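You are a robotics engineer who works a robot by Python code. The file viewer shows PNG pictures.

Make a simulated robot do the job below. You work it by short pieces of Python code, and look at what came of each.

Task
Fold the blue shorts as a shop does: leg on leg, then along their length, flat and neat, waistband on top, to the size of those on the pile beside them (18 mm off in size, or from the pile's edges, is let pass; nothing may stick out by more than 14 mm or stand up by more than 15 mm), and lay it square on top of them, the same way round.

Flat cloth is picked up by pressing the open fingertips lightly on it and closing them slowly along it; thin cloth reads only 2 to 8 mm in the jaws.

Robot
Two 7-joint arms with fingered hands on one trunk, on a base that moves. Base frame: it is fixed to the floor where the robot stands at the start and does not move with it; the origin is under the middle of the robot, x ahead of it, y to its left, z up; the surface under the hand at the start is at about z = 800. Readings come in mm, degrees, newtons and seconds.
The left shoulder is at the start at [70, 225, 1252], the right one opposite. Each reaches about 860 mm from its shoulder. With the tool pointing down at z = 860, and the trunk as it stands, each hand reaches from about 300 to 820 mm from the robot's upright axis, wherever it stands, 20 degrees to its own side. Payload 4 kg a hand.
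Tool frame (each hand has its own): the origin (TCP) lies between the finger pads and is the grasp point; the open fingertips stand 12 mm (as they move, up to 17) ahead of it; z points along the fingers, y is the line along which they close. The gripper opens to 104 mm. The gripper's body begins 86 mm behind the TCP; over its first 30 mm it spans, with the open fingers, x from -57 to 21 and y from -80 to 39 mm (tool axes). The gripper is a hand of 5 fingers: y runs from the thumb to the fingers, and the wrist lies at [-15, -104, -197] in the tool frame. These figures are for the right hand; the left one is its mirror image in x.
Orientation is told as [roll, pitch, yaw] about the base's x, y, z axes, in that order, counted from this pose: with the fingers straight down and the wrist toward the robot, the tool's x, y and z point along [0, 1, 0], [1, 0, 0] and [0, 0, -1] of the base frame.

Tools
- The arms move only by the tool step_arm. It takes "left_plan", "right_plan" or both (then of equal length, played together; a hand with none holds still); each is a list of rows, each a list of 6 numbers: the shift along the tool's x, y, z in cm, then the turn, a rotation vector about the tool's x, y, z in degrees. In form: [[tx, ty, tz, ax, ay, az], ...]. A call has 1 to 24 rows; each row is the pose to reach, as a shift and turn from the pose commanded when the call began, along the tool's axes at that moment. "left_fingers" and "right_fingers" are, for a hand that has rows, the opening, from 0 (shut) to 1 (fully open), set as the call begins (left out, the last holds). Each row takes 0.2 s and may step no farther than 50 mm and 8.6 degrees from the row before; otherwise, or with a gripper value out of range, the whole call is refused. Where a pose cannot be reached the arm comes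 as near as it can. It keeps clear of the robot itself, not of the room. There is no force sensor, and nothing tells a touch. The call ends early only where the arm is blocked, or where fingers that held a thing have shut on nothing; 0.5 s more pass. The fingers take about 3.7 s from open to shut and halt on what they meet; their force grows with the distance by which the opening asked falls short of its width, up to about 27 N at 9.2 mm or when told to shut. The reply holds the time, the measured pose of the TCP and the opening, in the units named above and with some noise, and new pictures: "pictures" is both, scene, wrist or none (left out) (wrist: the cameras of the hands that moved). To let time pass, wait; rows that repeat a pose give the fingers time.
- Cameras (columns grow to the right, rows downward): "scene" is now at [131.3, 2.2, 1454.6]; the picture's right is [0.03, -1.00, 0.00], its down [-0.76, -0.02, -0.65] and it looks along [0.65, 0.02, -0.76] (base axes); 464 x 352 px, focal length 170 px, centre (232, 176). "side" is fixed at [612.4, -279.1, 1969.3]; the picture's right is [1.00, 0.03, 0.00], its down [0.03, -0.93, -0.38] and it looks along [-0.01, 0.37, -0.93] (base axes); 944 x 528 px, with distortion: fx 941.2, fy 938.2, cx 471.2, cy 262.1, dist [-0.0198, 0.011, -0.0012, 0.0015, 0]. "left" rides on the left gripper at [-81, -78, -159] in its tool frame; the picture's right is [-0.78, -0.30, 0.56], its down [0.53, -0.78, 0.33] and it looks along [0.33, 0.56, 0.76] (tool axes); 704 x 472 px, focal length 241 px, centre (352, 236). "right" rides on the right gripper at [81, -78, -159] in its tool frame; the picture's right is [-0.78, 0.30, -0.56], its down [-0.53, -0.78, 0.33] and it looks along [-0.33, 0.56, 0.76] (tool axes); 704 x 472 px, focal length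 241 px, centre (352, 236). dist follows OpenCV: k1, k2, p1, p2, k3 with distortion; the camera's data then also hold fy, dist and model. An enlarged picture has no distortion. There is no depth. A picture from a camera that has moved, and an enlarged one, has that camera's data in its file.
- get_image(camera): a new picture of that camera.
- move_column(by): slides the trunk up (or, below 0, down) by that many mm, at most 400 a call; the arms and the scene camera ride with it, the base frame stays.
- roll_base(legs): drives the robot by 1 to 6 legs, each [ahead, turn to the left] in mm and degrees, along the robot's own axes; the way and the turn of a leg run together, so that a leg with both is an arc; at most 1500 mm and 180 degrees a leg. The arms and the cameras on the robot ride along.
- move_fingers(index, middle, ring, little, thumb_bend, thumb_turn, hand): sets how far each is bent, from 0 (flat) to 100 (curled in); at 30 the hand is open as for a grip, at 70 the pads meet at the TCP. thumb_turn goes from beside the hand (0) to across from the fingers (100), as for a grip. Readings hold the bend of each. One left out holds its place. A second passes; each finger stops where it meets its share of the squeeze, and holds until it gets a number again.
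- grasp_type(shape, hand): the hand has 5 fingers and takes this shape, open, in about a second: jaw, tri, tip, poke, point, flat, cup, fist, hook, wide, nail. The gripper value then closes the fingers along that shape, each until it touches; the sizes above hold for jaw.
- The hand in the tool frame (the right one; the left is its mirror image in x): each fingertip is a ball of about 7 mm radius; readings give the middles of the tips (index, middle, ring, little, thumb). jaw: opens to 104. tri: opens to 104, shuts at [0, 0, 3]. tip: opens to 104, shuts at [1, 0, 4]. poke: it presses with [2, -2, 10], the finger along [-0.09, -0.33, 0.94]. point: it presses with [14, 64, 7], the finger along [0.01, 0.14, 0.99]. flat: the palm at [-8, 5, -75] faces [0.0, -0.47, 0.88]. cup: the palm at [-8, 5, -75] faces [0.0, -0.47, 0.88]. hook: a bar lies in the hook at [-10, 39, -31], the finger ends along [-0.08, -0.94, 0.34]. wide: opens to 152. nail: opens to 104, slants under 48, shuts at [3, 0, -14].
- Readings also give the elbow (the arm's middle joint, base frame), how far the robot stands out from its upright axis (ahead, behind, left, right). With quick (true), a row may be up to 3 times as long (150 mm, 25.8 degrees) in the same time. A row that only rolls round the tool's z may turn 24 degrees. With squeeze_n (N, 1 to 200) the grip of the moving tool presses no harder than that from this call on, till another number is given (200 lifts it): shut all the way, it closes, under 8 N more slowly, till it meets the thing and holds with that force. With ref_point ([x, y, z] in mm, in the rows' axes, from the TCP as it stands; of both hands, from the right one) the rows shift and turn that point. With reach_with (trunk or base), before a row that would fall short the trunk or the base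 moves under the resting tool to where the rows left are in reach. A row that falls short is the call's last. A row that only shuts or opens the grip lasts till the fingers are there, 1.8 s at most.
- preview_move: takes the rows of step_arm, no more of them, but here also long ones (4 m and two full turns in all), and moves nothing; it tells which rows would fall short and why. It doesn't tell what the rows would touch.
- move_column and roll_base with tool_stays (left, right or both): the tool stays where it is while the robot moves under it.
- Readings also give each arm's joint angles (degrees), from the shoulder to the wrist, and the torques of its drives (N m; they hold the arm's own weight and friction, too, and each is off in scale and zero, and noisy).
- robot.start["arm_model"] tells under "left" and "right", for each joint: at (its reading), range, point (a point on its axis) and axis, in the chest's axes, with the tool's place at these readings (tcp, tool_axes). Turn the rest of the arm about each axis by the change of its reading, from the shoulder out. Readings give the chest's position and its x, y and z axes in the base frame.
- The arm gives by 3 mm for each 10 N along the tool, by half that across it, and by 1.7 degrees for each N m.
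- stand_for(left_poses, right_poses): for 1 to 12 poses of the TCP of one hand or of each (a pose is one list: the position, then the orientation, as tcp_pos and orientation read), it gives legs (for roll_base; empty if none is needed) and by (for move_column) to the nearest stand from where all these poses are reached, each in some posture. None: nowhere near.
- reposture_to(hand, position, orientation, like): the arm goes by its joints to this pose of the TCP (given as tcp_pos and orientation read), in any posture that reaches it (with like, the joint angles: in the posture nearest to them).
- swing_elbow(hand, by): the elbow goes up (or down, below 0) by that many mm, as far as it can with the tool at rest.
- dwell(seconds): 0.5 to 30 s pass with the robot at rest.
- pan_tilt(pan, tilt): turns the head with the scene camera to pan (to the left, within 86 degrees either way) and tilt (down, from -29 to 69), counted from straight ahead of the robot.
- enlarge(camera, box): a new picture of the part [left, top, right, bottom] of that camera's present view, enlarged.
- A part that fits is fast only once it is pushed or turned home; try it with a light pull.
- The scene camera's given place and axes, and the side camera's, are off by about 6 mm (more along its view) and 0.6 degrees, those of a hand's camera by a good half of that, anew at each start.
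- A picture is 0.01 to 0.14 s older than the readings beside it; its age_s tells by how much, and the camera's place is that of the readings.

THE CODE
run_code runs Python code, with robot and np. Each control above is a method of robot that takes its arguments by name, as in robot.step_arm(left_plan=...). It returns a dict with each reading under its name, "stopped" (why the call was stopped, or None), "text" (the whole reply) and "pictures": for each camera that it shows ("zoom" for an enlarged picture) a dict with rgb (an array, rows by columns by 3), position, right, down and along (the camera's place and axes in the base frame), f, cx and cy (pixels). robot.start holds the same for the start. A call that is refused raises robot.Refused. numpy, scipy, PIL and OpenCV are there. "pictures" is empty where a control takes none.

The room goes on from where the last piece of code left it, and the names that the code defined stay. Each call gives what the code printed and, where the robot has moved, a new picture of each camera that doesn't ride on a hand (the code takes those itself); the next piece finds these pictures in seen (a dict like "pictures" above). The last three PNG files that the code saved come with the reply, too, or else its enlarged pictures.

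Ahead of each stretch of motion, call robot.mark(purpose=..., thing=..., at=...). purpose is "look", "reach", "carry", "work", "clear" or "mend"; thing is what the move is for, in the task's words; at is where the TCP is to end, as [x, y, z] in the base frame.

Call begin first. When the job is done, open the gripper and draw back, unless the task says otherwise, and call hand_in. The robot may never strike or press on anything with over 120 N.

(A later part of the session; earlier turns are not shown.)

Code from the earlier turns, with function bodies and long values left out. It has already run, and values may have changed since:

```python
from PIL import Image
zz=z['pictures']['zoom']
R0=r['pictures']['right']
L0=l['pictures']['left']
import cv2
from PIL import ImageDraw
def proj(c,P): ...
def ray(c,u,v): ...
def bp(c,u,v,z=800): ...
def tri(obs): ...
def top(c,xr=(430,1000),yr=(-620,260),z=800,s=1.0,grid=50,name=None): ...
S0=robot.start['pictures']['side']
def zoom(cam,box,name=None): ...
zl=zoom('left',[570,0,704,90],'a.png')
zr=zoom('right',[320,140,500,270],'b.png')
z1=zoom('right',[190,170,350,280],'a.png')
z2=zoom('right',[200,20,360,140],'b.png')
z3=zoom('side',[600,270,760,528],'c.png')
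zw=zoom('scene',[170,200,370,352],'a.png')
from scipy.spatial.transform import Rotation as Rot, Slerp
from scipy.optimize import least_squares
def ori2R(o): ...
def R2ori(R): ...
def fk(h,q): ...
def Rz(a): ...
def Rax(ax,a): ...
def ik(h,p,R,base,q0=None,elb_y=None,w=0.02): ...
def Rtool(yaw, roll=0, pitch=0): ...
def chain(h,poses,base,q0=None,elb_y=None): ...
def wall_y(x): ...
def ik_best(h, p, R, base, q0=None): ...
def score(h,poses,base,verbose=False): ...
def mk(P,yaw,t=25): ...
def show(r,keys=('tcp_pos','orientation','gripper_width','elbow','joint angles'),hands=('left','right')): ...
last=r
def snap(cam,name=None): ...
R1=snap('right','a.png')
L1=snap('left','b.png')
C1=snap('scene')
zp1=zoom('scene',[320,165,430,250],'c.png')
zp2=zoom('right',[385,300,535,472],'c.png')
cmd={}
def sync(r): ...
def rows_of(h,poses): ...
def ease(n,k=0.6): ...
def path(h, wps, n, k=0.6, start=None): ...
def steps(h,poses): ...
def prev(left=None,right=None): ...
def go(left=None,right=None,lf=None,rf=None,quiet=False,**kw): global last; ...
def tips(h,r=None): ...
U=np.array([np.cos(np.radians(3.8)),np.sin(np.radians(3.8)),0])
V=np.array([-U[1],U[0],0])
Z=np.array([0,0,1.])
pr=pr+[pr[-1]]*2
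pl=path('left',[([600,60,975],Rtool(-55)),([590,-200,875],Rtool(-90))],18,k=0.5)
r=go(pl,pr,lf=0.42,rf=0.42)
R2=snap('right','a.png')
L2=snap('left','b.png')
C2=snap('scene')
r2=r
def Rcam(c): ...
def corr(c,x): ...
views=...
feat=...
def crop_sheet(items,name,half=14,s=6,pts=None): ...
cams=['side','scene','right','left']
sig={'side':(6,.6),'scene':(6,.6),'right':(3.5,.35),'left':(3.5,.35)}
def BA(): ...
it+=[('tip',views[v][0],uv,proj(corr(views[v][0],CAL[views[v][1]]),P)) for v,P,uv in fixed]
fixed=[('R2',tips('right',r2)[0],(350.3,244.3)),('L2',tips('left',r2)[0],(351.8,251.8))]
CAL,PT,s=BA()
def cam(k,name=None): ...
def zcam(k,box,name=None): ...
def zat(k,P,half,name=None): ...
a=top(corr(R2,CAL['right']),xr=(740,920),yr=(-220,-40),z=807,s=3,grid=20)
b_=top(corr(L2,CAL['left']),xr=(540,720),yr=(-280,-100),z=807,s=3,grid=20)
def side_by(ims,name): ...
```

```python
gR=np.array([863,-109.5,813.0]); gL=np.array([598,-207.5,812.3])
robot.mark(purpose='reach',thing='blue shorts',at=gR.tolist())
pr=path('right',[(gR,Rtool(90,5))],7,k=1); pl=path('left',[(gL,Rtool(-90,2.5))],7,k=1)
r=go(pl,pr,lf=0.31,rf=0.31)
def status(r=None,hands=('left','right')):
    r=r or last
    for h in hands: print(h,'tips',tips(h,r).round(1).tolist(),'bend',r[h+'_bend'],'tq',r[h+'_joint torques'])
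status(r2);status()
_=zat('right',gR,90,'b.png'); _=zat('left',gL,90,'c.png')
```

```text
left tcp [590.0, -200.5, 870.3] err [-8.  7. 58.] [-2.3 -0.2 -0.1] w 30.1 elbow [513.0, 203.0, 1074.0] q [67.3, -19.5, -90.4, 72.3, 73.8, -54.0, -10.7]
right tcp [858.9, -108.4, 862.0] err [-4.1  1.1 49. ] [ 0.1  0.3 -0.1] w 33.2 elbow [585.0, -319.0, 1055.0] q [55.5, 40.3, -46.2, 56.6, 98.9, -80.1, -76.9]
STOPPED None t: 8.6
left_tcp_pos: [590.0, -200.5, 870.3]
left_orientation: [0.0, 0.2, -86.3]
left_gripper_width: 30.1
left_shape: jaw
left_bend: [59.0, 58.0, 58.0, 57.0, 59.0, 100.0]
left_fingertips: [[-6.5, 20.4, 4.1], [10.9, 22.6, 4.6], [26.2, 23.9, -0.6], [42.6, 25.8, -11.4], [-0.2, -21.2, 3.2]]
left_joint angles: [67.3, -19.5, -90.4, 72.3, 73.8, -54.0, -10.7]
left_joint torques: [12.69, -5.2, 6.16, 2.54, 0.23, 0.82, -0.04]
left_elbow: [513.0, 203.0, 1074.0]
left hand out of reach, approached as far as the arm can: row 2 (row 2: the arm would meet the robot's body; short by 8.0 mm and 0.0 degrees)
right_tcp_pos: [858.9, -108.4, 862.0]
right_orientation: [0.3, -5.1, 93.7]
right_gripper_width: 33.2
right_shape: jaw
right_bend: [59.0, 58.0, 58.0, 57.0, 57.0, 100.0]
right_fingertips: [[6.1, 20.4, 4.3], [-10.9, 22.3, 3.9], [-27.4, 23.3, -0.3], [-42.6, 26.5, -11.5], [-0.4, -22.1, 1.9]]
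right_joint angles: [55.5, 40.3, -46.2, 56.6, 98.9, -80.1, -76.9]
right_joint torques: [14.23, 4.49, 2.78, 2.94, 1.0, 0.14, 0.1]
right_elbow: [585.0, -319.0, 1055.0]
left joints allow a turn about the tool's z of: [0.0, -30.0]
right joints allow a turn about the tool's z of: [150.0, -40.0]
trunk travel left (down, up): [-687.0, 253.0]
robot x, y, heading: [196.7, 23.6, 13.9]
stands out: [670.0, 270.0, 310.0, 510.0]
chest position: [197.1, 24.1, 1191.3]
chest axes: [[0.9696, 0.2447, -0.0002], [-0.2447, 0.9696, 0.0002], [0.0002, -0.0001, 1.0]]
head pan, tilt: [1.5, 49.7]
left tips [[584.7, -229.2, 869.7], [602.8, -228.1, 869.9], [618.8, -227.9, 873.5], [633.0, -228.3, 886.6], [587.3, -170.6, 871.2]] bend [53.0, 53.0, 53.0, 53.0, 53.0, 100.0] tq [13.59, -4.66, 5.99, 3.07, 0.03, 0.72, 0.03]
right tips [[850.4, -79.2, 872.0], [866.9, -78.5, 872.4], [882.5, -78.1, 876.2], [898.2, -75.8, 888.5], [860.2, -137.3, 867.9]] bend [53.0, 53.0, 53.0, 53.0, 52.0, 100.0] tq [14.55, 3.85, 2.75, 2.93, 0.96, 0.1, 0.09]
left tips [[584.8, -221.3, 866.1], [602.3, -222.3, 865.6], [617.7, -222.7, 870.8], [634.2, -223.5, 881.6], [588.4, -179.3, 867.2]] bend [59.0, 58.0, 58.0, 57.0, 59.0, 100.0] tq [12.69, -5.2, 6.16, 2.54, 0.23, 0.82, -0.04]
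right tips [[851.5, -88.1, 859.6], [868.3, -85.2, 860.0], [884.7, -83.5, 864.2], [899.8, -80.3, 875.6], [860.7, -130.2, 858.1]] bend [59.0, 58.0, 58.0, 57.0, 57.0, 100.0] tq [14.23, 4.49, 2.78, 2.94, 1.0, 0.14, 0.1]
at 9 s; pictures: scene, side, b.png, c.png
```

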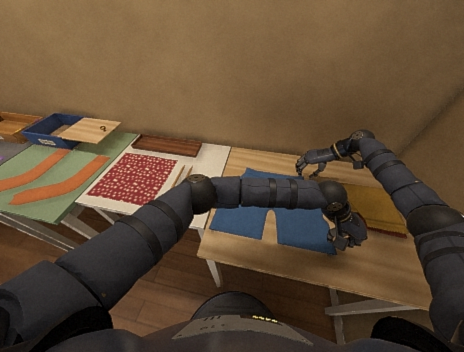

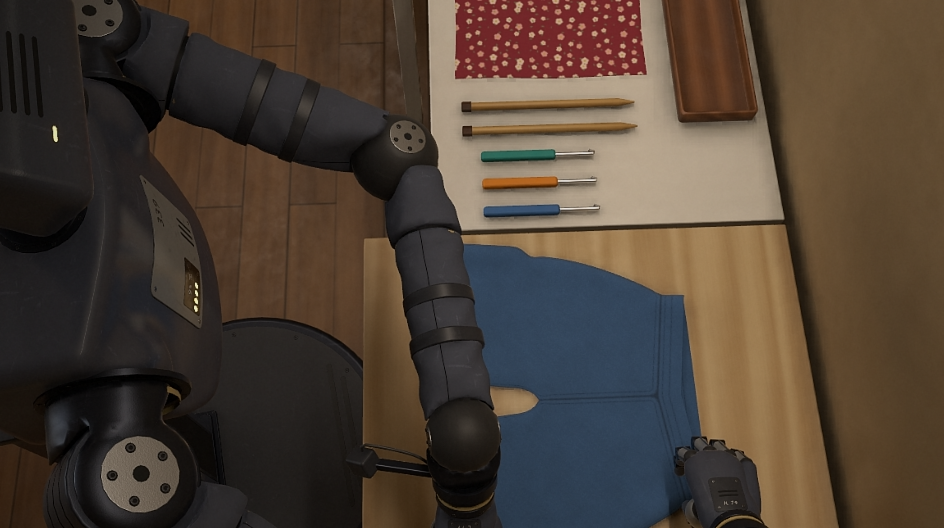

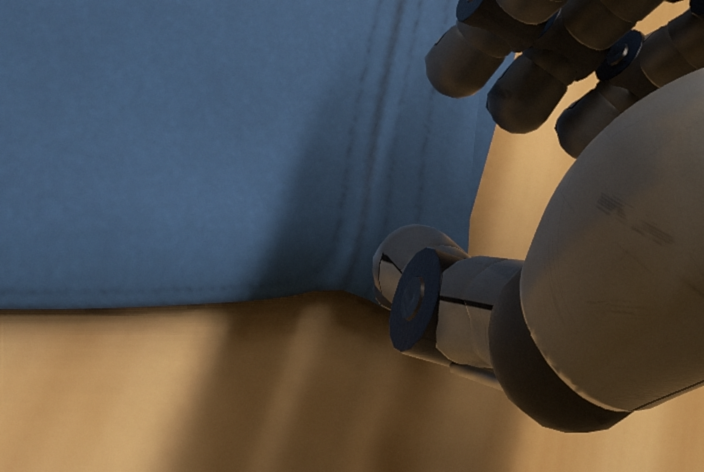

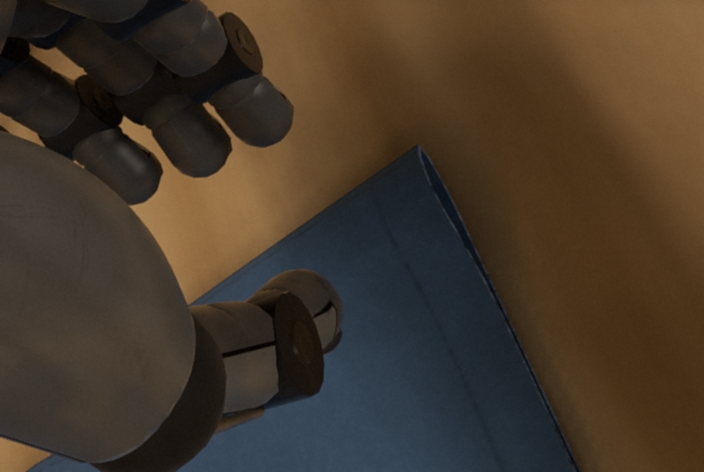

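```python
sync(last)
_go=go
def go(left=None,right=None,lf=None,rf=None,quiet=False,**kw):
    kk={}
    if left: kk['left_plan']=rows_of('left',left)
    if right: kk['right_plan']=rows_of('right',right)
    t=robot.preview_move(**kk)['text']
    if 'every row is in reach' not in t: raise RuntimeError(t)
    r=_go(left,right,lf,rf,quiet,**kw)
    if r['stopped'] or 'out of reach' in r['text']: sync(r)
    return r
prev(path('left',[(gL,Rtool(-90,2.5))],7,k=1))
prev(path('left',[(gL,Rtool(-90,-5))],7,k=1))
prev(path('left',[(gL,Rtool(-80,0))],7,k=1))
qL=last['left_joint angles']; qR=last['right_joint angles']
for b in [(197,24,14,1191),(197,24,14,1140),(197,24,9,1150),(212,27,8,1150),(212,27,6,1140)]:
    print(b)
    chain('left',[(gL,Rtool(-90,2.5))],b,qL)
    chain('right',[(gR,Rtool(90,5)),([852,15,900],Rtool(90,-10)),([846,125,830],Rtool(90,-25))],b,qR)
```

```text
L steps (np.float64(13.1), np.float64(0.5))
left hand would fall short: row 2, 3, 4, 5, 6, 7 (row 2: the arm would meet the robot's body; short by 8.0 mm and 0.0 degrees; no clear posture reaches the last pose from here; it does with the tool turned by [-10.0, -11.0, 0.0] degrees about the base axes; with reach_with the robot looks for a place from which the rows are in reach)
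left fingertips at the last pose, as now bent (base frame): [[593.0, -230.0, 807.0], [610.0, -230.0, 807.0], [626.0, -230.0, 811.0], [642.0, -231.0, 823.0], [596.0, -187.0, 810.0]]
L steps (np.float64(13.1), np.float64(1.2))
left hand would fall short: row 6, 7 (row 6: the arm would meet the robot's body; short by 7.0 mm and 1.0 degrees; the last pose is in reach with the trunk moved by -50.0 mm; with reach_with the robot looks for a place from which the rows are in reach)
left fingertips at the last pose, as now bent (base frame): [[593.0, -230.0, 810.0], [610.0, -230.0, 810.0], [626.0, -230.0, 814.0], [642.0, -230.0, 826.0], [596.0, -187.0, 807.0]]
L steps (np.float64(13.1), np.float64(2.2))
left hand would fall short: row 3, 4, 5, 6, 7 (row 3: the arm would meet the robot's body; short by 10.0 mm and 2.0 degrees; the last pose is in reach with the trunk moved by -100.0 mm; with reach_with the robot looks for a place from which the rows are in reach)
left fingertips at the last pose, as now bent (base frame): [[597.0, -231.0, 808.0], [614.0, -227.0, 808.0], [630.0, -225.0, 812.0], [646.0, -223.0, 824.0], [593.0, -187.0, 809.0]]
(197, 24, 14, 1191)
   left [ 598.  -207.5  812.3] err 0.6 q [ 59. -23. -90.  62.  69. -54. -18.] marg 0 elb [ 492.  178. 1039.] wr [ 606. -110. 1014.]
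   right [ 863.  -109.5  813. ] err 0.0 q [ 54.  36. -47.  48.  98. -78. -84.] marg 37 elb [ 586. -301. 1040.] wr [ 886. -230. 1000.]
   right [852  15 900] err 0.0 q [ 66.  27. -57.  61.  82. -82. -54.] marg 33 elb [ 625. -238. 1080.] wr [ 872.  -52. 1112.]
   right [846 125 830] err 0.0 q [ 72.  -2. -68.  27.  71. -77. -55.] marg 21 elb [ 618.  -73. 1096.] wr [ 862.  115. 1053.]
(197, 24, 14, 1140)
   left [ 598.  -207.5  812.3] err 0.0 q [ 67. -23. -91.  67.  75. -55. -13.] marg 0 elb [ 511.  185. 1026.] wr [ 607. -111. 1014.]
   right [ 863.  -109.5  813. ] err 0.0 q [ 56.  40. -46.  55.  99. -80. -78.] marg 35 elb [ 588. -316. 1006.] wr [ 886. -230. 1000.]
   right [852  15 900] err 0.0 q [ 71.  27. -56.  63.  84. -86. -51.] marg 29 elb [ 632. -240. 1052.] wr [ 872.  -52. 1112.]
   right [846 125 830] err 0.0 q [ 75.   1. -68.  35.  73. -82. -50.] marg 24 elb [ 628.  -90. 1062.] wr [ 862.  115. 1053.]
(197, 24, 9, 1150)
   left [ 598.  -207.5  812.3] err 0.0 q [ 67. -17. -91.  71.  72. -54.  -8.] marg 6 elb [ 532.  190. 1030.] wr [ 607. -111. 1014.]
   right [ 863.  -109.5  813. ] err 0.0 q [ 61.  30. -49.  46.  97. -81. -82.] marg 34 elb [ 584. -297. 1018.] wr [ 886. -230. 1000.]
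   right [852  15 900] err 0.0 q [ 73.  18. -58.  54.  84. -85. -55.] marg 30 elb [ 619. -227. 1066.] wr [ 872.  -52. 1112.]
   right [846 125 830] err 2.4 q [ 79. -16. -68.   7.  75. -77. -64.] marg 5 elb [ 589.  -33. 1100.] wr [ 859.  113. 1053.]
(212, 27, 8, 1150)
   left [ 598.  -207.5  812.3] err 0.0 q [ 67. -15. -92.  75.  70. -54.  -4.] marg 8 elb [ 550.  194. 1029.] wr [ 607. -111. 1014.]
   right [ 863.  -109.5  813. ] err 0.0 q [ 59.  32. -49.  51.  97. -81. -79.] marg 34 elb [ 586. -310. 1012.] wr [ 886. -230. 1000.]
   right [852  15 900] err 0.0 q [ 72.  19. -58.  59.  83. -85. -52.] marg 30 elb [ 627. -236. 1060.] wr [ 872.  -52. 1112.]
   right [846 125 830] err 0.0 q [ 76.  -9. -69.  25.  73. -80. -55.] marg 14 elb [ 614.  -71. 1079.] wr [ 862.  115. 1053.]
(212, 27, 6, 1140)
   left [ 598.  -207.5  812.3] err 0.0 q [ 68. -13. -91.  78.  69. -55.  -2.] marg 10 elb [ 561.  196. 1023.] wr [ 607. -111. 1014.]
   right [ 863.  -109.5  813. ] err 0.0 q [ 61.  29. -50.  49.  96. -82. -80.] marg 33 elb [ 585. -305. 1008.] wr [ 886. -230. 1000.]
   right [852  15 900] err 0.0 q [ 74.  16. -59.  56.  84. -86. -53.] marg 29 elb [ 623. -231. 1059.] wr [ 872.  -52. 1112.]
   right [846 125 830] err 0.1 q [ 79. -16. -69.  13.  75. -79. -60.] marg 7 elb [ 599.  -47. 1088.] wr [ 862.  115. 1053.]
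at 9 s; pictures: scene, side
```

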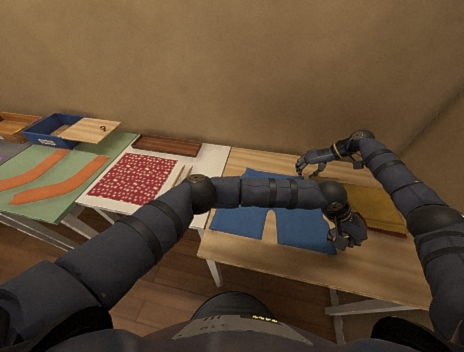

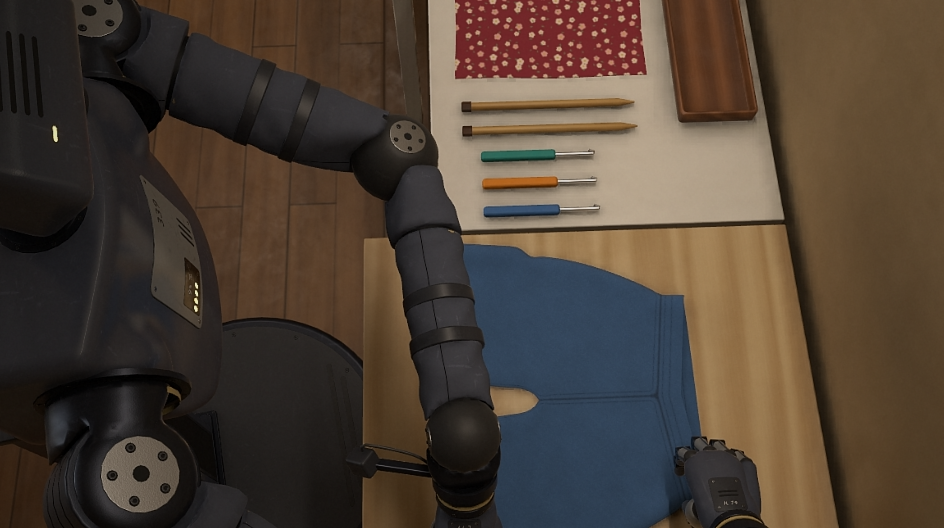

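```python
c0=corr(zw,CAL['scene'])
print('leg foot',bp(c0,82,148,0),bp(c0,97,148,0))
robot.mark(purpose='mend',thing='blue shorts',at=gL.tolist())
r=robot.roll_base(legs=[[12,-6]],tool_stays='both'); show(r)
if not r['stopped']:
    r=robot.move_column(by=-30); show(r)
last=r; sync(r)
pr=path('right',[(gR,Rtool(90,5))],5,k=1); pl=path('left',[(gL,Rtool(-90,2.5))],5,k=1)
prev(pl,pr)
```

```text
leg foot [470.2 235.8   0. ] [471.6 184.7   0. ]
t 10.5 stopped None base [207.3, 28.0, 8.2] chest [209.0, 26.3, 1191.3] out [690.0, 270.0, 310.0, 470.0]
  left tcp_pos=[590.7, -200.0, 870.1] orientation=[-0.1, 0.1, -86.3] gripper_width=31.9 elbow=[550.0, 212.0, 1071.0] joint angles=[67.7, -12.4, -90.2, 80.3, 69.3, -53.9, -2.4]
  right tcp_pos=[858.8, -108.0, 862.1] orientation=[0.1, -5.2, 93.8] gripper_width=32.5 elbow=[583.0, -312.0, 1053.0] joint angles=[58.6, 32.3, -48.0, 53.0, 96.3, -81.3, -77.9]
t 11.5 stopped None base [207.3, 28.0, 8.2] chest [208.4, 26.6, 1161.6] out [690.0, 270.0, 310.0, 470.0]
  left tcp_pos=[590.0, -200.0, 840.9] orientation=[0.0, 0.1, -86.3] gripper_width=31.9 elbow=[550.0, 212.0, 1041.0] joint angles=[67.7, -12.5, -90.1, 80.3, 69.2, -54.0, -2.4]
  right tcp_pos=[858.7, -107.2, 833.6] orientation=[0.0, -5.2, 93.9] gripper_width=32.5 elbow=[583.0, -312.0, 1023.0] joint angles=[58.6, 32.3, -47.8, 53.1, 96.2, -81.3, -77.8]
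L steps (np.float64(9.5), np.float64(0.7))
R steps (np.float64(6.5), np.float64(0.1))
every row is in reach
left fingertips at the last pose, as now bent (base frame): [[594.0, -230.0, 807.0], [611.0, -230.0, 807.0], [627.0, -229.0, 811.0], [643.0, -231.0, 823.0], [597.0, -183.0, 810.0]]
right fingertips at the last pose, as now bent (base frame): [[855.0, -87.0, 810.0], [872.0, -86.0, 811.0], [888.0, -84.0, 814.0], [904.0, -82.0, 826.0], [864.0, -134.0, 807.0]]
at 12 s; pictures: scene, side
```

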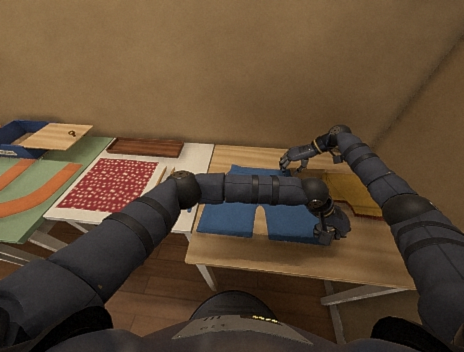

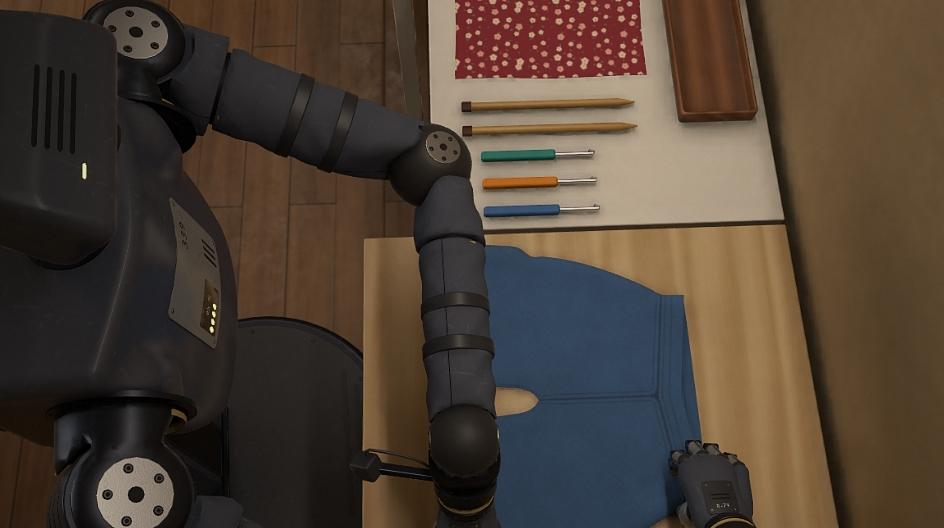

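```python
F0=np.array([688,6.5,0.])
def sw(P): d=np.array(P,float)[:2]-F0[:2]; return np.array([d@U[:2],d@V[:2]])
def P_(s,w,z): return F0+U*s+V*w+Z*z
print(sw(gL),sw(gR),{n:sw(PT[n]) for n in ('hemRo','hemLo','hemRi','hemLi','waistL','waistR')})
def arc(s,r0,r1,h,yaw,roll0,roll1,angs,z0=812,z1=825):
    out=[]
    for a in angs:
        t=a/180; c=np.cos(np.radians(a)); r=r0 if a<90 else r1
        out.append((P_(s,-r*c,z0+(z1-z0)*t+h*np.sin(np.radians(a))),Rtool(yaw,roll0+(roll1-roll0)*t)))
    return out
an=np.linspace(0,180,19)
prev(arc(-104,193,190,165,-90,2.5,-30,an),arc(167,113,115,90,90,5,-30,an))
robot.mark(purpose='reach',thing='blue shorts',at=gR.tolist())
r=go(pl,pr); status()
_=zat('right',gR,90,'b.png'); _=zat('left',gL,90,'c.png')
```

```text
[-104.  -207.6] [ 166.9 -127.3] {'hemRo': array([-128.7, -221.3]), 'hemLo': array([-129.6,  219.2]), 'hemRi': array([-129.8,  -28.5]), 'hemLi': array([-129. ,   27.5]), 'waistL': array([198.2, 130.6]), 'waistR': array([ 198.4, -135.8])}
L steps (np.float64(33.7), np.float64(2.4))
R steps (np.float64(25.0), np.float64(1.9))
right hand would fall short: row 18, 19 (row 18: the arm is stretched; short by 6.0 mm and 1.0 degrees; the last pose is in reach with the trunk moved by -100.0 mm; with reach_with the robot looks for a place from which the rows are in reach)
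left fingertips at the last pose, as now bent (base frame): [[567.0, 167.0, 832.0], [584.0, 167.0, 833.0], [600.0, 170.0, 836.0], [616.0, 176.0, 848.0], [571.0, 209.0, 810.0]]
right fingertips at the last pose, as now bent (base frame): [[840.0, 149.0, 809.0], [857.0, 151.0, 810.0], [873.0, 154.0, 812.0], [888.0, 163.0, 821.0], [848.0, 110.0, 833.0]]
left tcp [598.0, -207.8, 813.2] err [ 0.  -0.3  0.9] [-0.2  0.2 -0.1] w 32.2 elbow [543.0, 192.0, 1033.0] q [65.7, -15.8, -91.6, 72.9, 70.0, -53.5, -6.4]
right tcp [862.9, -109.9, 815.3] err [-0.1 -0.4  2.3] [ 0.1 -0.1 -0. ] w 32.2 elbow [585.0, -303.0, 1020.0] q [58.2, 30.6, -47.8, 48.7, 95.6, -80.7, -81.2]
left tips [[593.8, -231.2, 808.6], [610.1, -231.4, 807.5], [625.7, -230.0, 812.7], [642.2, -231.2, 823.4], [596.4, -183.4, 811.7]] bend [58.0, 57.0, 58.0, 57.0, 58.0, 100.0] tq [13.09, -3.51, 4.75, 2.57, -0.13, 0.5, -0.07]
right tips [[855.3, -87.2, 813.2], [872.8, -86.2, 814.6], [888.7, -85.0, 817.7], [903.7, -81.8, 829.2], [864.5, -131.9, 810.0]] bend [58.0, 58.0, 58.0, 57.0, 58.0, 100.0] tq [13.71, 1.47, 0.93, 2.29, 0.21, 0.11, 0.01]
at 13 s; pictures: scene, side, b.png, c.png
```

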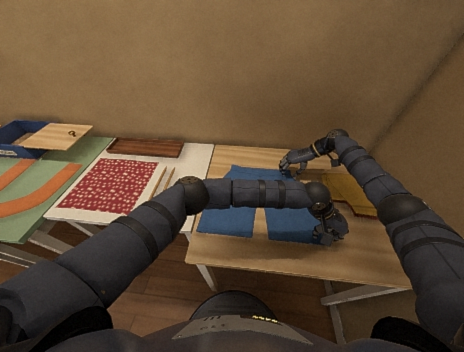

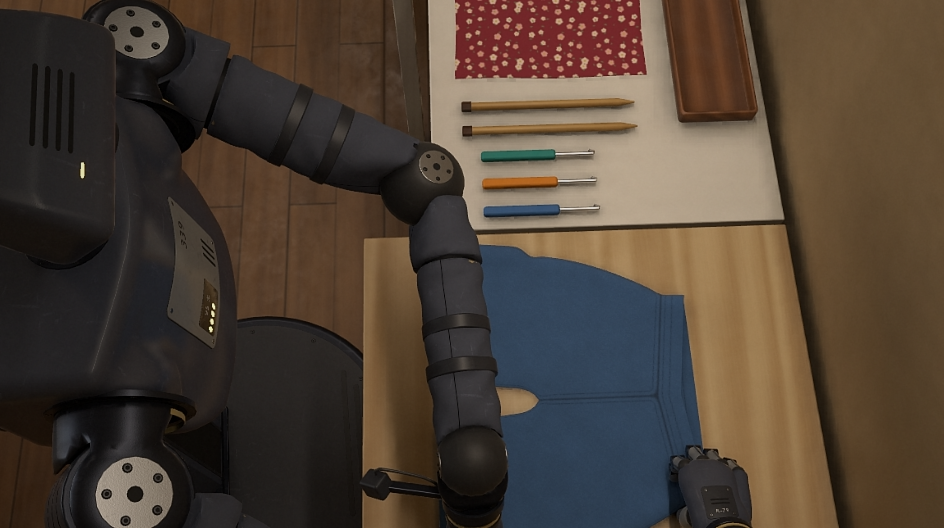

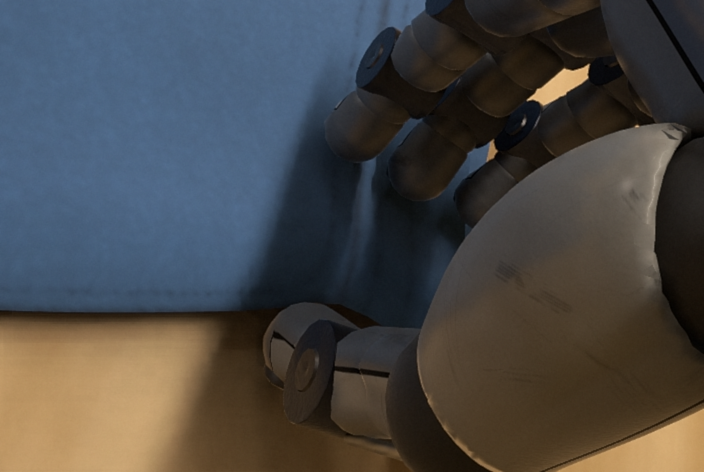

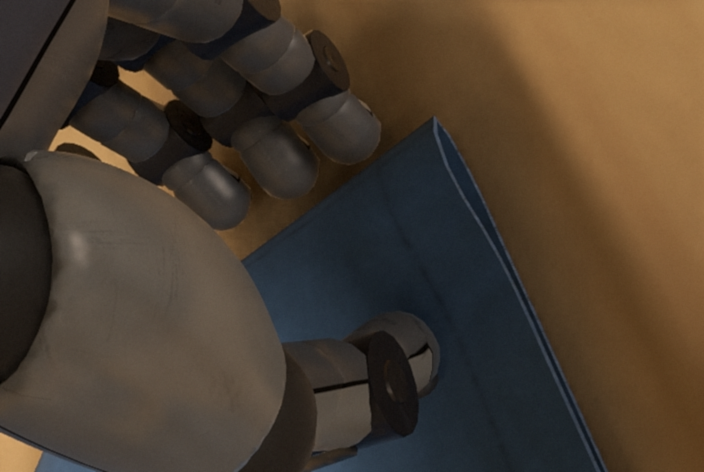

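```python
robot.mark(purpose='reach',thing='blue shorts',at=(gR+V*8).tolist())
pr=path('right',[(gR+V*8-Z*0.3,Rtool(90,2))],3,k=0); pl=path('left',[(gL+V*8-Z*0.7,Rtool(-90,2.5))],3,k=0)
r=go(pl,pr,lf=0.155,rf=0.155); status()
_=zat('right',gR,70,'b.png'); _=zat('left',gL,70,'c.png')
```

```text
left tcp [597.7, -199.3, 811.9] err [0.2 0.2 0.3] [-0.1  0.1 -0.1] w 14.3 elbow [544.0, 201.0, 1032.0] q [65.7, -14.3, -91.7, 74.8, 69.6, -53.7, -5.9]
right tcp [862.3, -102.0, 813.1] err [-0.2 -0.5  0.4] [ 0.  -0.2 -0.2] w 13.6 elbow [587.0, -300.0, 1020.0] q [58.6, 30.1, -49.5, 50.9, 92.9, -79.7, -77.9]
left tips [[592.7, -210.8, 809.1], [609.8, -210.6, 809.0], [625.4, -208.5, 810.8], [641.6, -210.1, 823.6], [598.0, -196.4, 812.8]] bend [69.0, 69.0, 67.0, 67.0, 65.0, 100.0] tq [12.8, -4.73, 4.97, 2.57, 0.12, 0.57, -0.02]
right tips [[855.6, -91.9, 811.0], [872.6, -90.9, 811.1], [889.1, -90.3, 813.3], [904.2, -86.8, 825.0], [862.0, -102.5, 816.1]] bend [70.0, 69.0, 68.0, 67.0, 65.0, 100.0] tq [14.48, 0.88, 1.62, 2.26, 0.42, 0.02, 0.02]
at 14 s; pictures: scene, side, b.png, c.png
```

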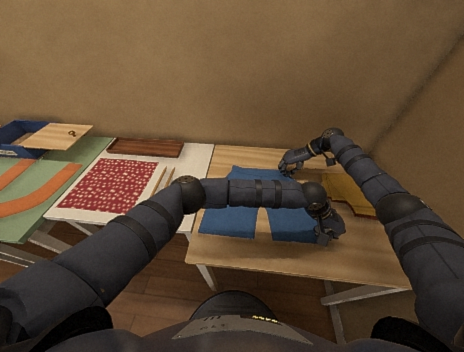

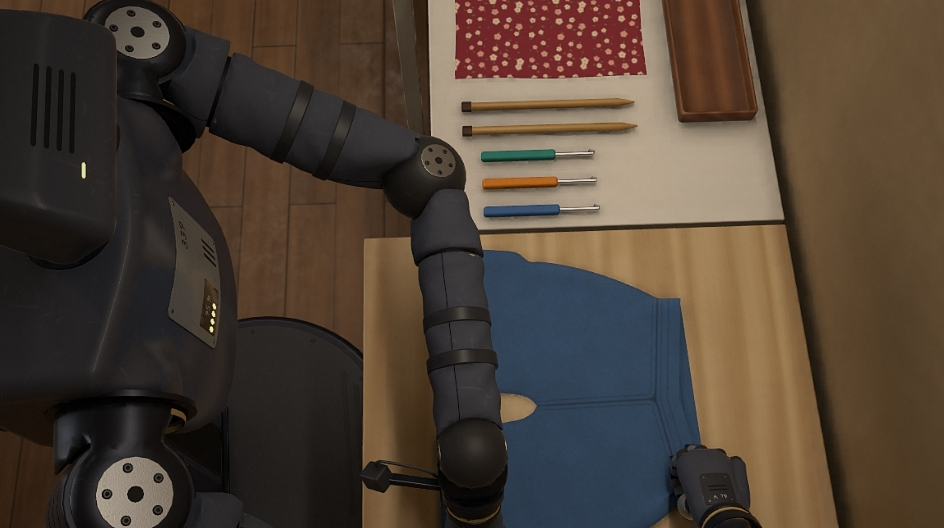

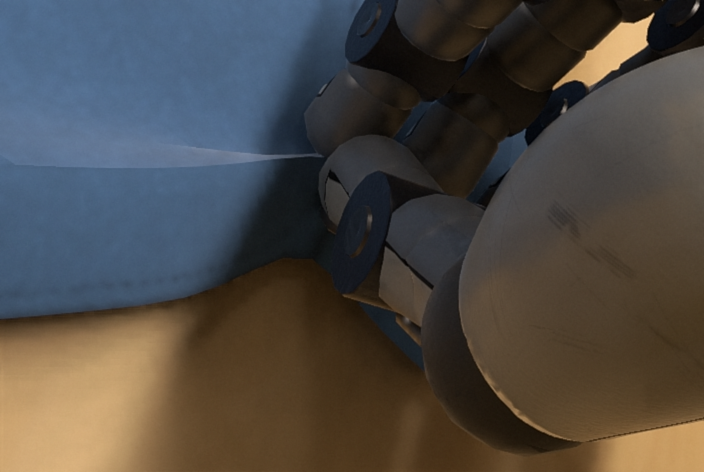

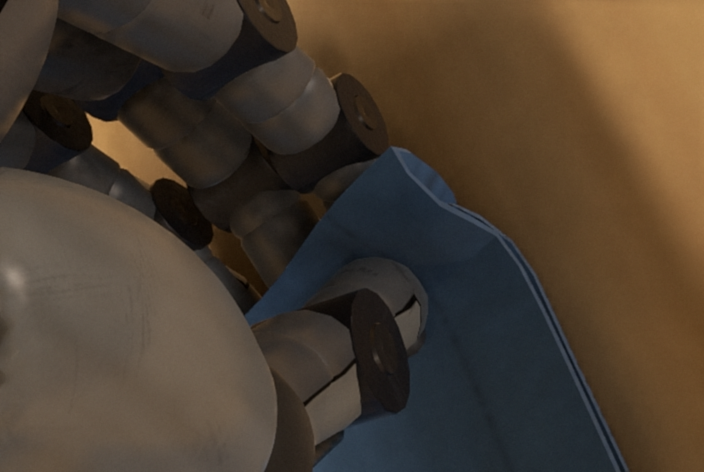

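```python
print(last['left_fingertips'],last['right_fingertips'])
r=go([cmd['left']]*1,[cmd['right']]*1,lf=0,rf=0); status()
print(last['left_fingertips'],last['right_fingertips'])
robot.mark(purpose='work',thing='blue shorts',at=(cmd['right'][0]+V*6+Z*30).tolist())
pr=path('right',[(cmd['right'][0]+V*5+Z*28,Rtool(90,-2))],4,k=0.7); pl=path('left',[(cmd['left'][0]+V*8+Z*48,Rtool(-90,-2))],4,k=0.7)
r=go(pl,pr); status()
_=zat('right',cmd['right'][0],110,'b.png'); _=zat('left',cmd['left'][0],110,'c.png')
```

```text
[[-5.7, 11.3, 2.3], [11.3, 12.2, 2.4], [27.1, 11.0, 0.6], [43.1, 13.1, -12.3], [0.5, -2.9, -0.8]] [[6.1, 10.4, 2.4], [-11.0, 10.4, 2.4], [-27.5, 10.0, 0.2], [-42.8, 12.9, -11.3], [0.3, -0.4, -3.0]]
left tcp [597.7, -199.5, 811.9] err [0.2 0.  0.3] [-0.1  0.1 -0.1] w 6.2 elbow [544.0, 201.0, 1032.0] q [65.7, -14.3, -91.7, 74.8, 69.6, -53.7, -5.8]
right tcp [862.5, -101.9, 811.7] err [ 0.  -0.4 -1. ] [ 0.  -0.1 -0.2] w 3.4 elbow [586.0, -300.0, 1020.0] q [58.5, 30.1, -49.5, 50.8, 92.9, -79.6, -78.0]
left tips [[591.9, -208.0, 808.5], [610.1, -206.3, 809.6], [625.1, -203.6, 810.4], [641.2, -204.7, 823.0], [596.9, -196.4, 812.0]] bend [70.0, 70.0, 70.0, 70.0, 68.0, 100.0] tq [13.19, -3.83, 4.91, 2.53, 0.09, 0.48, -0.05]
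right tips [[853.5, -105.6, 813.1], [873.4, -98.2, 812.3], [889.1, -96.4, 811.5], [904.1, -94.0, 824.5], [860.2, -87.9, 820.4]] bend [73.0, 72.0, 71.0, 71.0, 79.0, 100.0] tq [15.06, 1.54, 1.85, 2.88, 0.56, 0.09, 0.08]
[[-6.3, 8.2, 3.1], [11.9, 7.7, 2.0], [27.1, 5.9, 1.2], [43.1, 7.5, -11.5], [-0.6, -3.1, 0.0]] [[9.2, -3.1, -1.5], [-11.1, 3.0, -0.5], [-26.9, 3.8, 0.4], [-42.0, 5.7, -12.5], [1.4, 14.4, -8.2]]
left tcp [597.8, -196.3, 825.5] err [  0.9  -4.8 -34.1] [ 3.2  0.1 -0.1] w 3.7 elbow [547.0, 209.0, 1035.0] q [66.5, -12.8, -90.6, 77.7, 69.3, -53.9, -4.7]
right tcp [861.7, -100.0, 819.6] err [ -0.4  -3.5 -21.1] [ 2.9  0.4 -0.2] w 0.0 elbow [588.0, -300.0, 1023.0] q [59.3, 30.3, -50.0, 52.2, 92.1, -80.3, -75.9]
STOPPED stopped in row 2 (right hand): the held thing left the tool; the commanded pose is now the measured one t: 16.2
left_tcp_pos: [597.8, -196.3, 825.5]
left_orientation: [0.1, 1.2, -86.3]
left_gripper_width: 3.7
left_shape: jaw
left_bend: [68.0, 70.0, 71.0, 71.0, 69.0, 100.0]
left_fingertips: [[-5.5, 8.8, 4.0], [10.6, 7.7, 3.3], [27.7, 3.8, 1.4], [42.9, 5.4, -11.6], [1.3, -0.9, -0.8]]
left_joint angles: [66.5, -12.8, -90.6, 77.7, 69.3, -53.9, -4.7]
left_joint torques: [14.13, -4.98, 6.21, 2.64, 0.07, 0.83, -0.02]
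left_elbow: [547.0, 209.0, 1035.0]
right_tcp_pos: [861.7, -100.0, 819.6]
right_orientation: [0.2, -0.9, 93.6]
right_gripper_width: 0.0
right_shape: jaw
right_bend: [66.0, 71.0, 72.0, 72.0, 72.0, 100.0]
right_fingertips: [[7.4, 5.7, 5.1], [-10.7, 0.6, 5.0], [-27.3, -0.7, -0.1], [-41.7, 1.7, -12.6], [-1.4, 9.9, -2.0]]
right_joint angles: [59.3, 30.3, -50.0, 52.2, 92.1, -80.3, -75.9]
right_joint torques: [16.4, 1.69, 2.48, 2.93, 0.93, -0.01, 0.08]
right_elbow: [588.0, -300.0, 1023.0]
left joints allow a turn about the tool's z of: [30.0, -50.0]
right joints allow a turn about the tool's z of: [130.0, -30.0]
trunk travel left (down, up): [-657.0, 283.0]
robot x, y, heading: [207.4, 28.0, 8.2]
stands out: [690.0, 270.0, 310.0, 460.0]
chest position: [208.7, 27.0, 1161.5]
chest axes: [[0.9896, 0.1438, -0.0001], [-0.1438, 0.9896, -0.0004], [0.0001, 0.0004, 1.0]]
head pan, tilt: [1.5, 49.7]
stopped in row 2 (right hand): the held thing left the tool; the commanded pose is now the measured one
left tips [[592.9, -205.4, 821.3], [608.9, -203.2, 822.1], [625.7, -198.3, 824.1], [641.0, -199.2, 837.1], [599.0, -195.3, 826.3]] bend [68.0, 70.0, 71.0, 71.0, 69.0, 100.0] tq [14.13, -4.98, 6.21, 2.64, 0.07, 0.83, -0.02]
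right tips [[853.9, -94.7, 814.6], [872.3, -98.7, 814.6], [889.0, -99.0, 819.6], [903.3, -95.9, 832.1], [862.5, -90.1, 821.8]] bend [66.0, 71.0, 72.0, 72.0, 72.0, 100.0] tq [16.4, 1.69, 2.48, 2.93, 0.93, -0.01, 0.08]
at 17 s; pictures: scene, side, b.png, c.png
```

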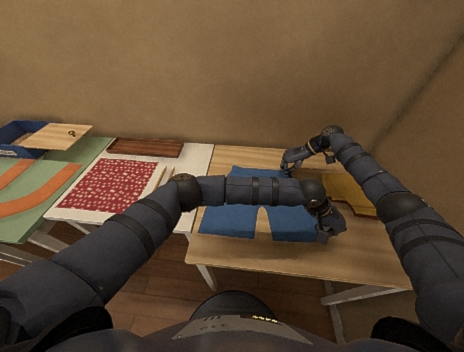

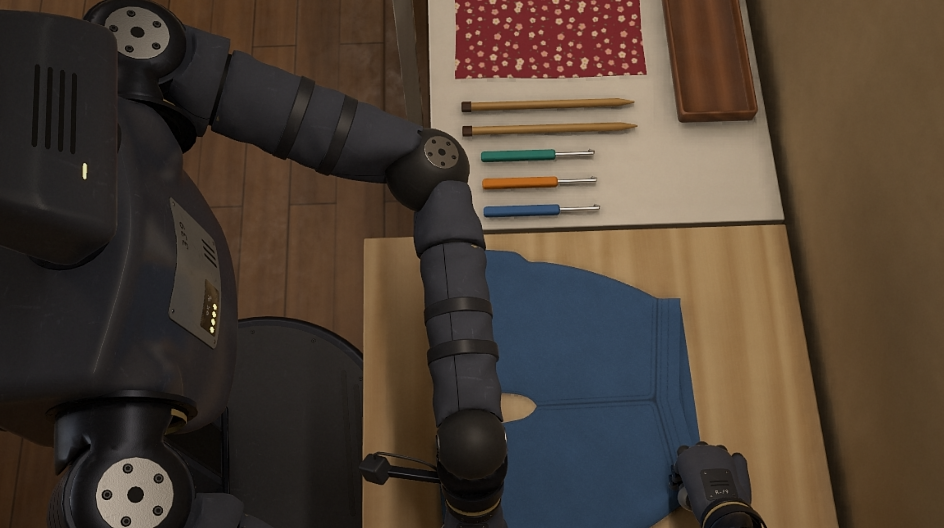

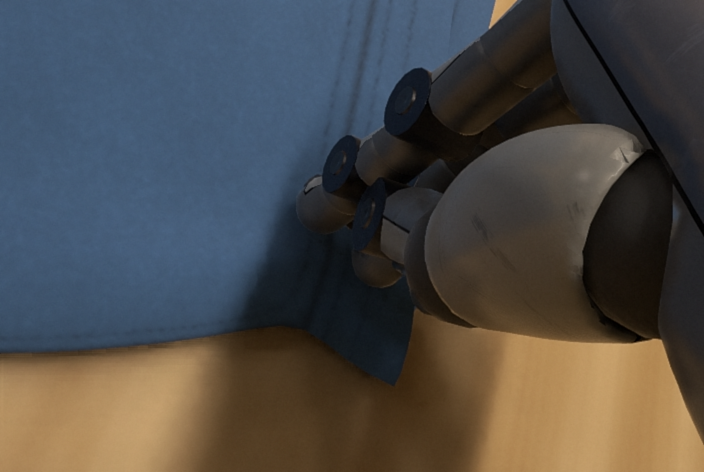

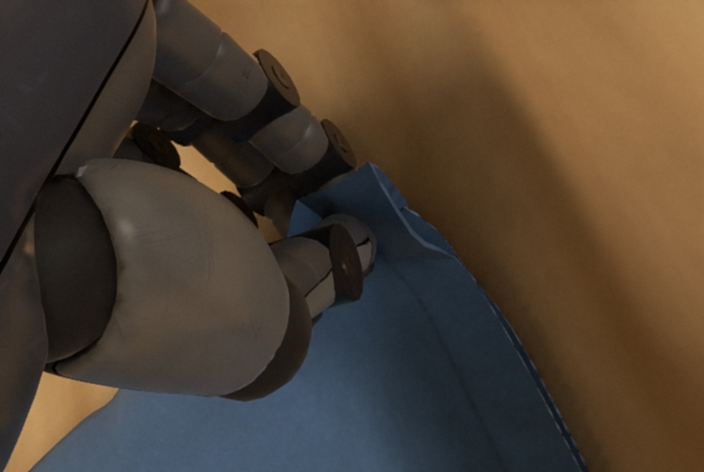

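```python
sync(last)
def bluemask(rgb):
    f=rgb.astype(float); return (f[...,2]-f[...,0])/(f.sum(-1)+30)
def edge_along(c,P,n,z,span=25):
    t=np.arange(-span,span,0.25); Q=np.array([P[0],P[1],z])+np.outer(t,[n[0],n[1],0])
    uv=proj(c,Q).astype(np.float32)-0.5
    m=cv2.remap(bluemask(c['rgb']).astype(np.float32),uv[None,:,0],uv[None,:,1],cv2.INTER_LINEAR)[0]
    thr=(np.median(m[:20])+np.median(m[-20:]))/2
    i=np.where(m>thr)[0]
    return t[i[-1]] if len(i) else np.nan
cR2=corr(R2,CAL['right']);cL0=corr(L0,CAL['left']);cR0=corr(R0,CAL['right']);cz3=corr(z3,CAL['side']);cz2=corr(z2,CAL['right'])
for P,n in [((885,-116),(0.05,-1)),((872,-118),(0.05,-1)),((860,-122),(.55,-.83)),((845,-133),(.55,-.83)),((825,-146),(.5,-.86)),((800,-160),(.48,-.88)),((770,-175),(.4,-.92)),((730,-188),(.25,-.97))]:
    print(P,[(z,[round(float(edge_along(c,P,n,z)),1) for c in (cR2,cL0,cR0)]) for z in (802,807,812)])
S=cam('side'); top(S,xr=(520,920),yr=(-160,260),z=805,s=2,grid=20,name='a.png'); _=cam('right','b.png')
```

```text
(885, -116) [(802, [-4.0, 2.8, 1.0]), (807, [-0.2, 0.0, 0.5]), (812, [9.5, -3.2, -0.5])]
(872, -118) [(802, [-0.8, 1.0, 0.0]), (807, [0.5, -2.2, -1.0]), (812, [2.0, -5.2, -1.5])]
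(860, -122) [(802, [1.2, 2.5, 1.8]), (807, [1.8, -2.8, -2.0]), (812, [2.2, -7.5, -5.0])]
(845, -133) [(802, [1.0, 2.0, 1.0]), (807, [1.8, -3.2, -2.8]), (812, [2.2, -8.2, -6.5])]
(825, -146) [(802, [-0.8, 1.8, 0.2]), (807, [0.0, -3.2, -3.2]), (812, [0.8, -8.2, -6.5])]
(800, -160) [(802, [-1.2, 1.2, -0.5]), (807, [-0.5, -3.8, -3.5]), (812, [0.2, -8.5, -6.5])]
(770, -175) [(802, [-2.5, 0.0, -1.2]), (807, [-1.8, -4.5, -4.0]), (812, [-1.0, -9.2, -7.0])]
(730, -188) [(802, [-2.5, -0.2, -2.0]), (807, [-1.8, -4.8, -4.2]), (812, [-1.2, -9.2, -6.5])]
at 19 s; pictures: a.png, b.png
```

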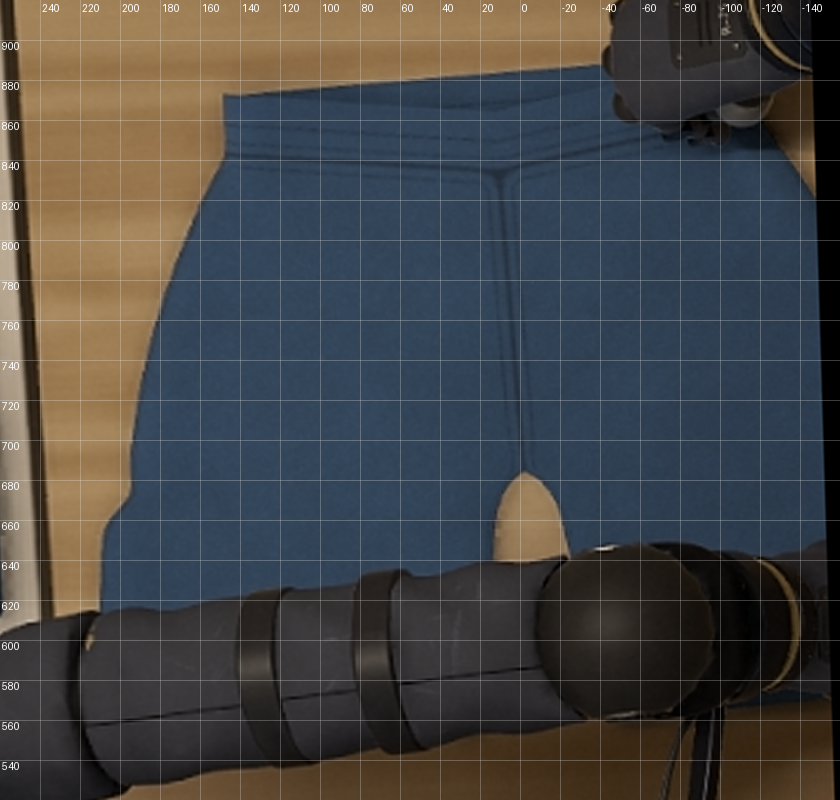

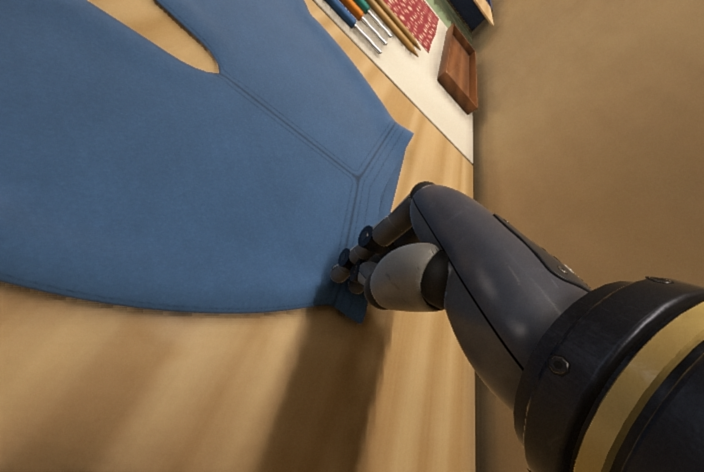

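```python
robot.mark(purpose='mend',thing='blue shorts',at=[852,-112,835])
pr=path('right',[([858,-102,834],Rtool(90,3)),([852,-112,835],Rtool(90,5))],8,k=0.7)
pl=path('left',[(P_(-102,-178,880),Rtool(-90,-3))],8,k=0.8)
r=go(pl,pr,rf=0.62); status()
Rr=cam('right','a.png'); Ll=cam('left','b.png')
```

```text
left tcp [598.3, -178.5, 879.7] err [ 0.3 -0.6 -0.3] [ 0.1 -0.2 -0.1] w 1.2 elbow [556.0, 243.0, 1049.0] q [69.4, -7.2, -85.8, 87.3, 70.4, -55.6, -2.3]
right tcp [852.2, -113.1, 834.5] err [ 0.2 -1.1 -0.5] [-0.1  0.1 -0.2] w 64.8 elbow [577.0, -320.0, 1020.0] q [57.2, 33.8, -46.8, 56.1, 95.6, -81.5, -76.4]
left tips [[592.9, -190.0, 874.8], [609.4, -186.8, 875.9], [626.1, -179.8, 879.5], [640.6, -178.8, 892.4], [598.6, -178.8, 880.2]] bend [66.0, 69.0, 71.0, 71.0, 71.0, 100.0] tq [13.99, -3.51, 6.54, 2.94, 0.08, 0.93, -0.04]
right tips [[843.6, -74.8, 833.8], [861.0, -73.6, 833.7], [876.1, -71.7, 837.5], [891.9, -69.7, 850.1], [854.3, -153.0, 828.9]] bend [45.0, 45.0, 45.0, 45.0, 45.0, 99.0] tq [15.41, 1.87, 2.61, 2.89, 1.09, 0.02, 0.04]
at 21 s; pictures: scene, side, a.png, b.png
```

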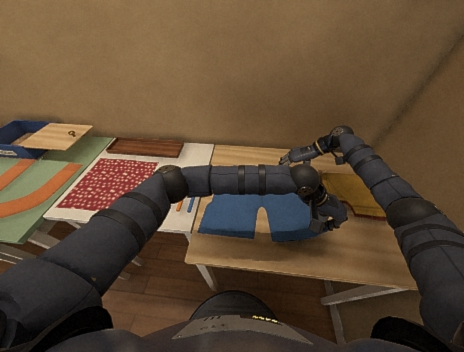

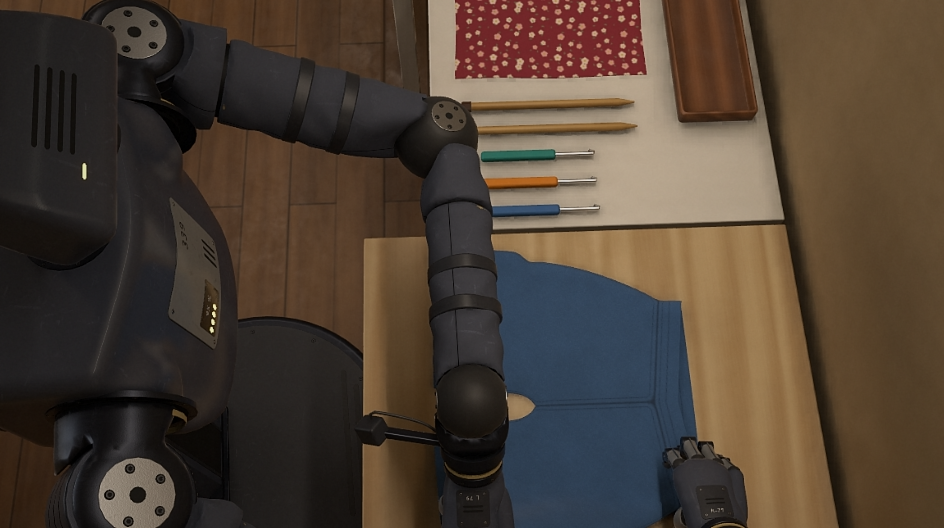

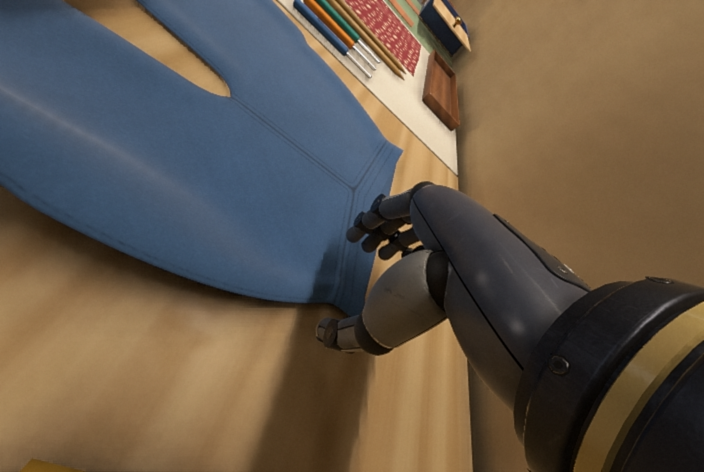

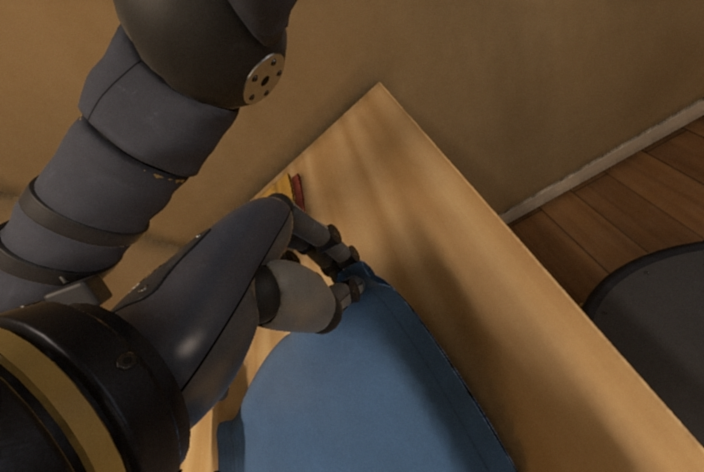

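```python
robot.mark(purpose='work',thing='blue shorts',at=P_(-100,-138,922).tolist())
pl=path('left',[(P_(-100,-138,922),Rtool(-90,-8))],6,k=0.8)
r=go(pl,squeeze_n=12); status()
Rr=cam('right','a.png'); Ll=cam('left','b.png'); _=zat('right',[830,-130,810],110,'c.png')
```

```text
left tcp [597.5, -137.9, 922.0] err [ 0.1 -0.1  0. ] [0.3 0.  0. ] w 0.0 elbow [562.0, 299.0, 1074.0] q [74.2, 2.4, -84.8, 98.0, 75.2, -51.8, -0.5]
left tips [[591.1, -149.0, 917.9], [609.3, -144.9, 918.9], [626.1, -137.3, 921.1], [639.8, -136.5, 934.3], [597.4, -136.9, 920.5]] bend [65.0, 70.0, 71.0, 71.0, 74.0, 100.0] tq [14.92, -2.35, 6.74, 1.91, 0.15, 0.83, -0.06]
right tips [[843.7, -74.2, 833.9], [861.1, -73.0, 833.8], [876.2, -71.1, 837.5], [892.0, -69.1, 850.1], [854.4, -152.4, 829.0]] bend [45.0, 45.0, 45.0, 45.0, 45.0, 99.0] tq [15.35, 2.11, 2.49, 3.14, 0.98, 0.09, 0.08]
at 23 s; pictures: scene, side, a.png, b.png, c.png
```

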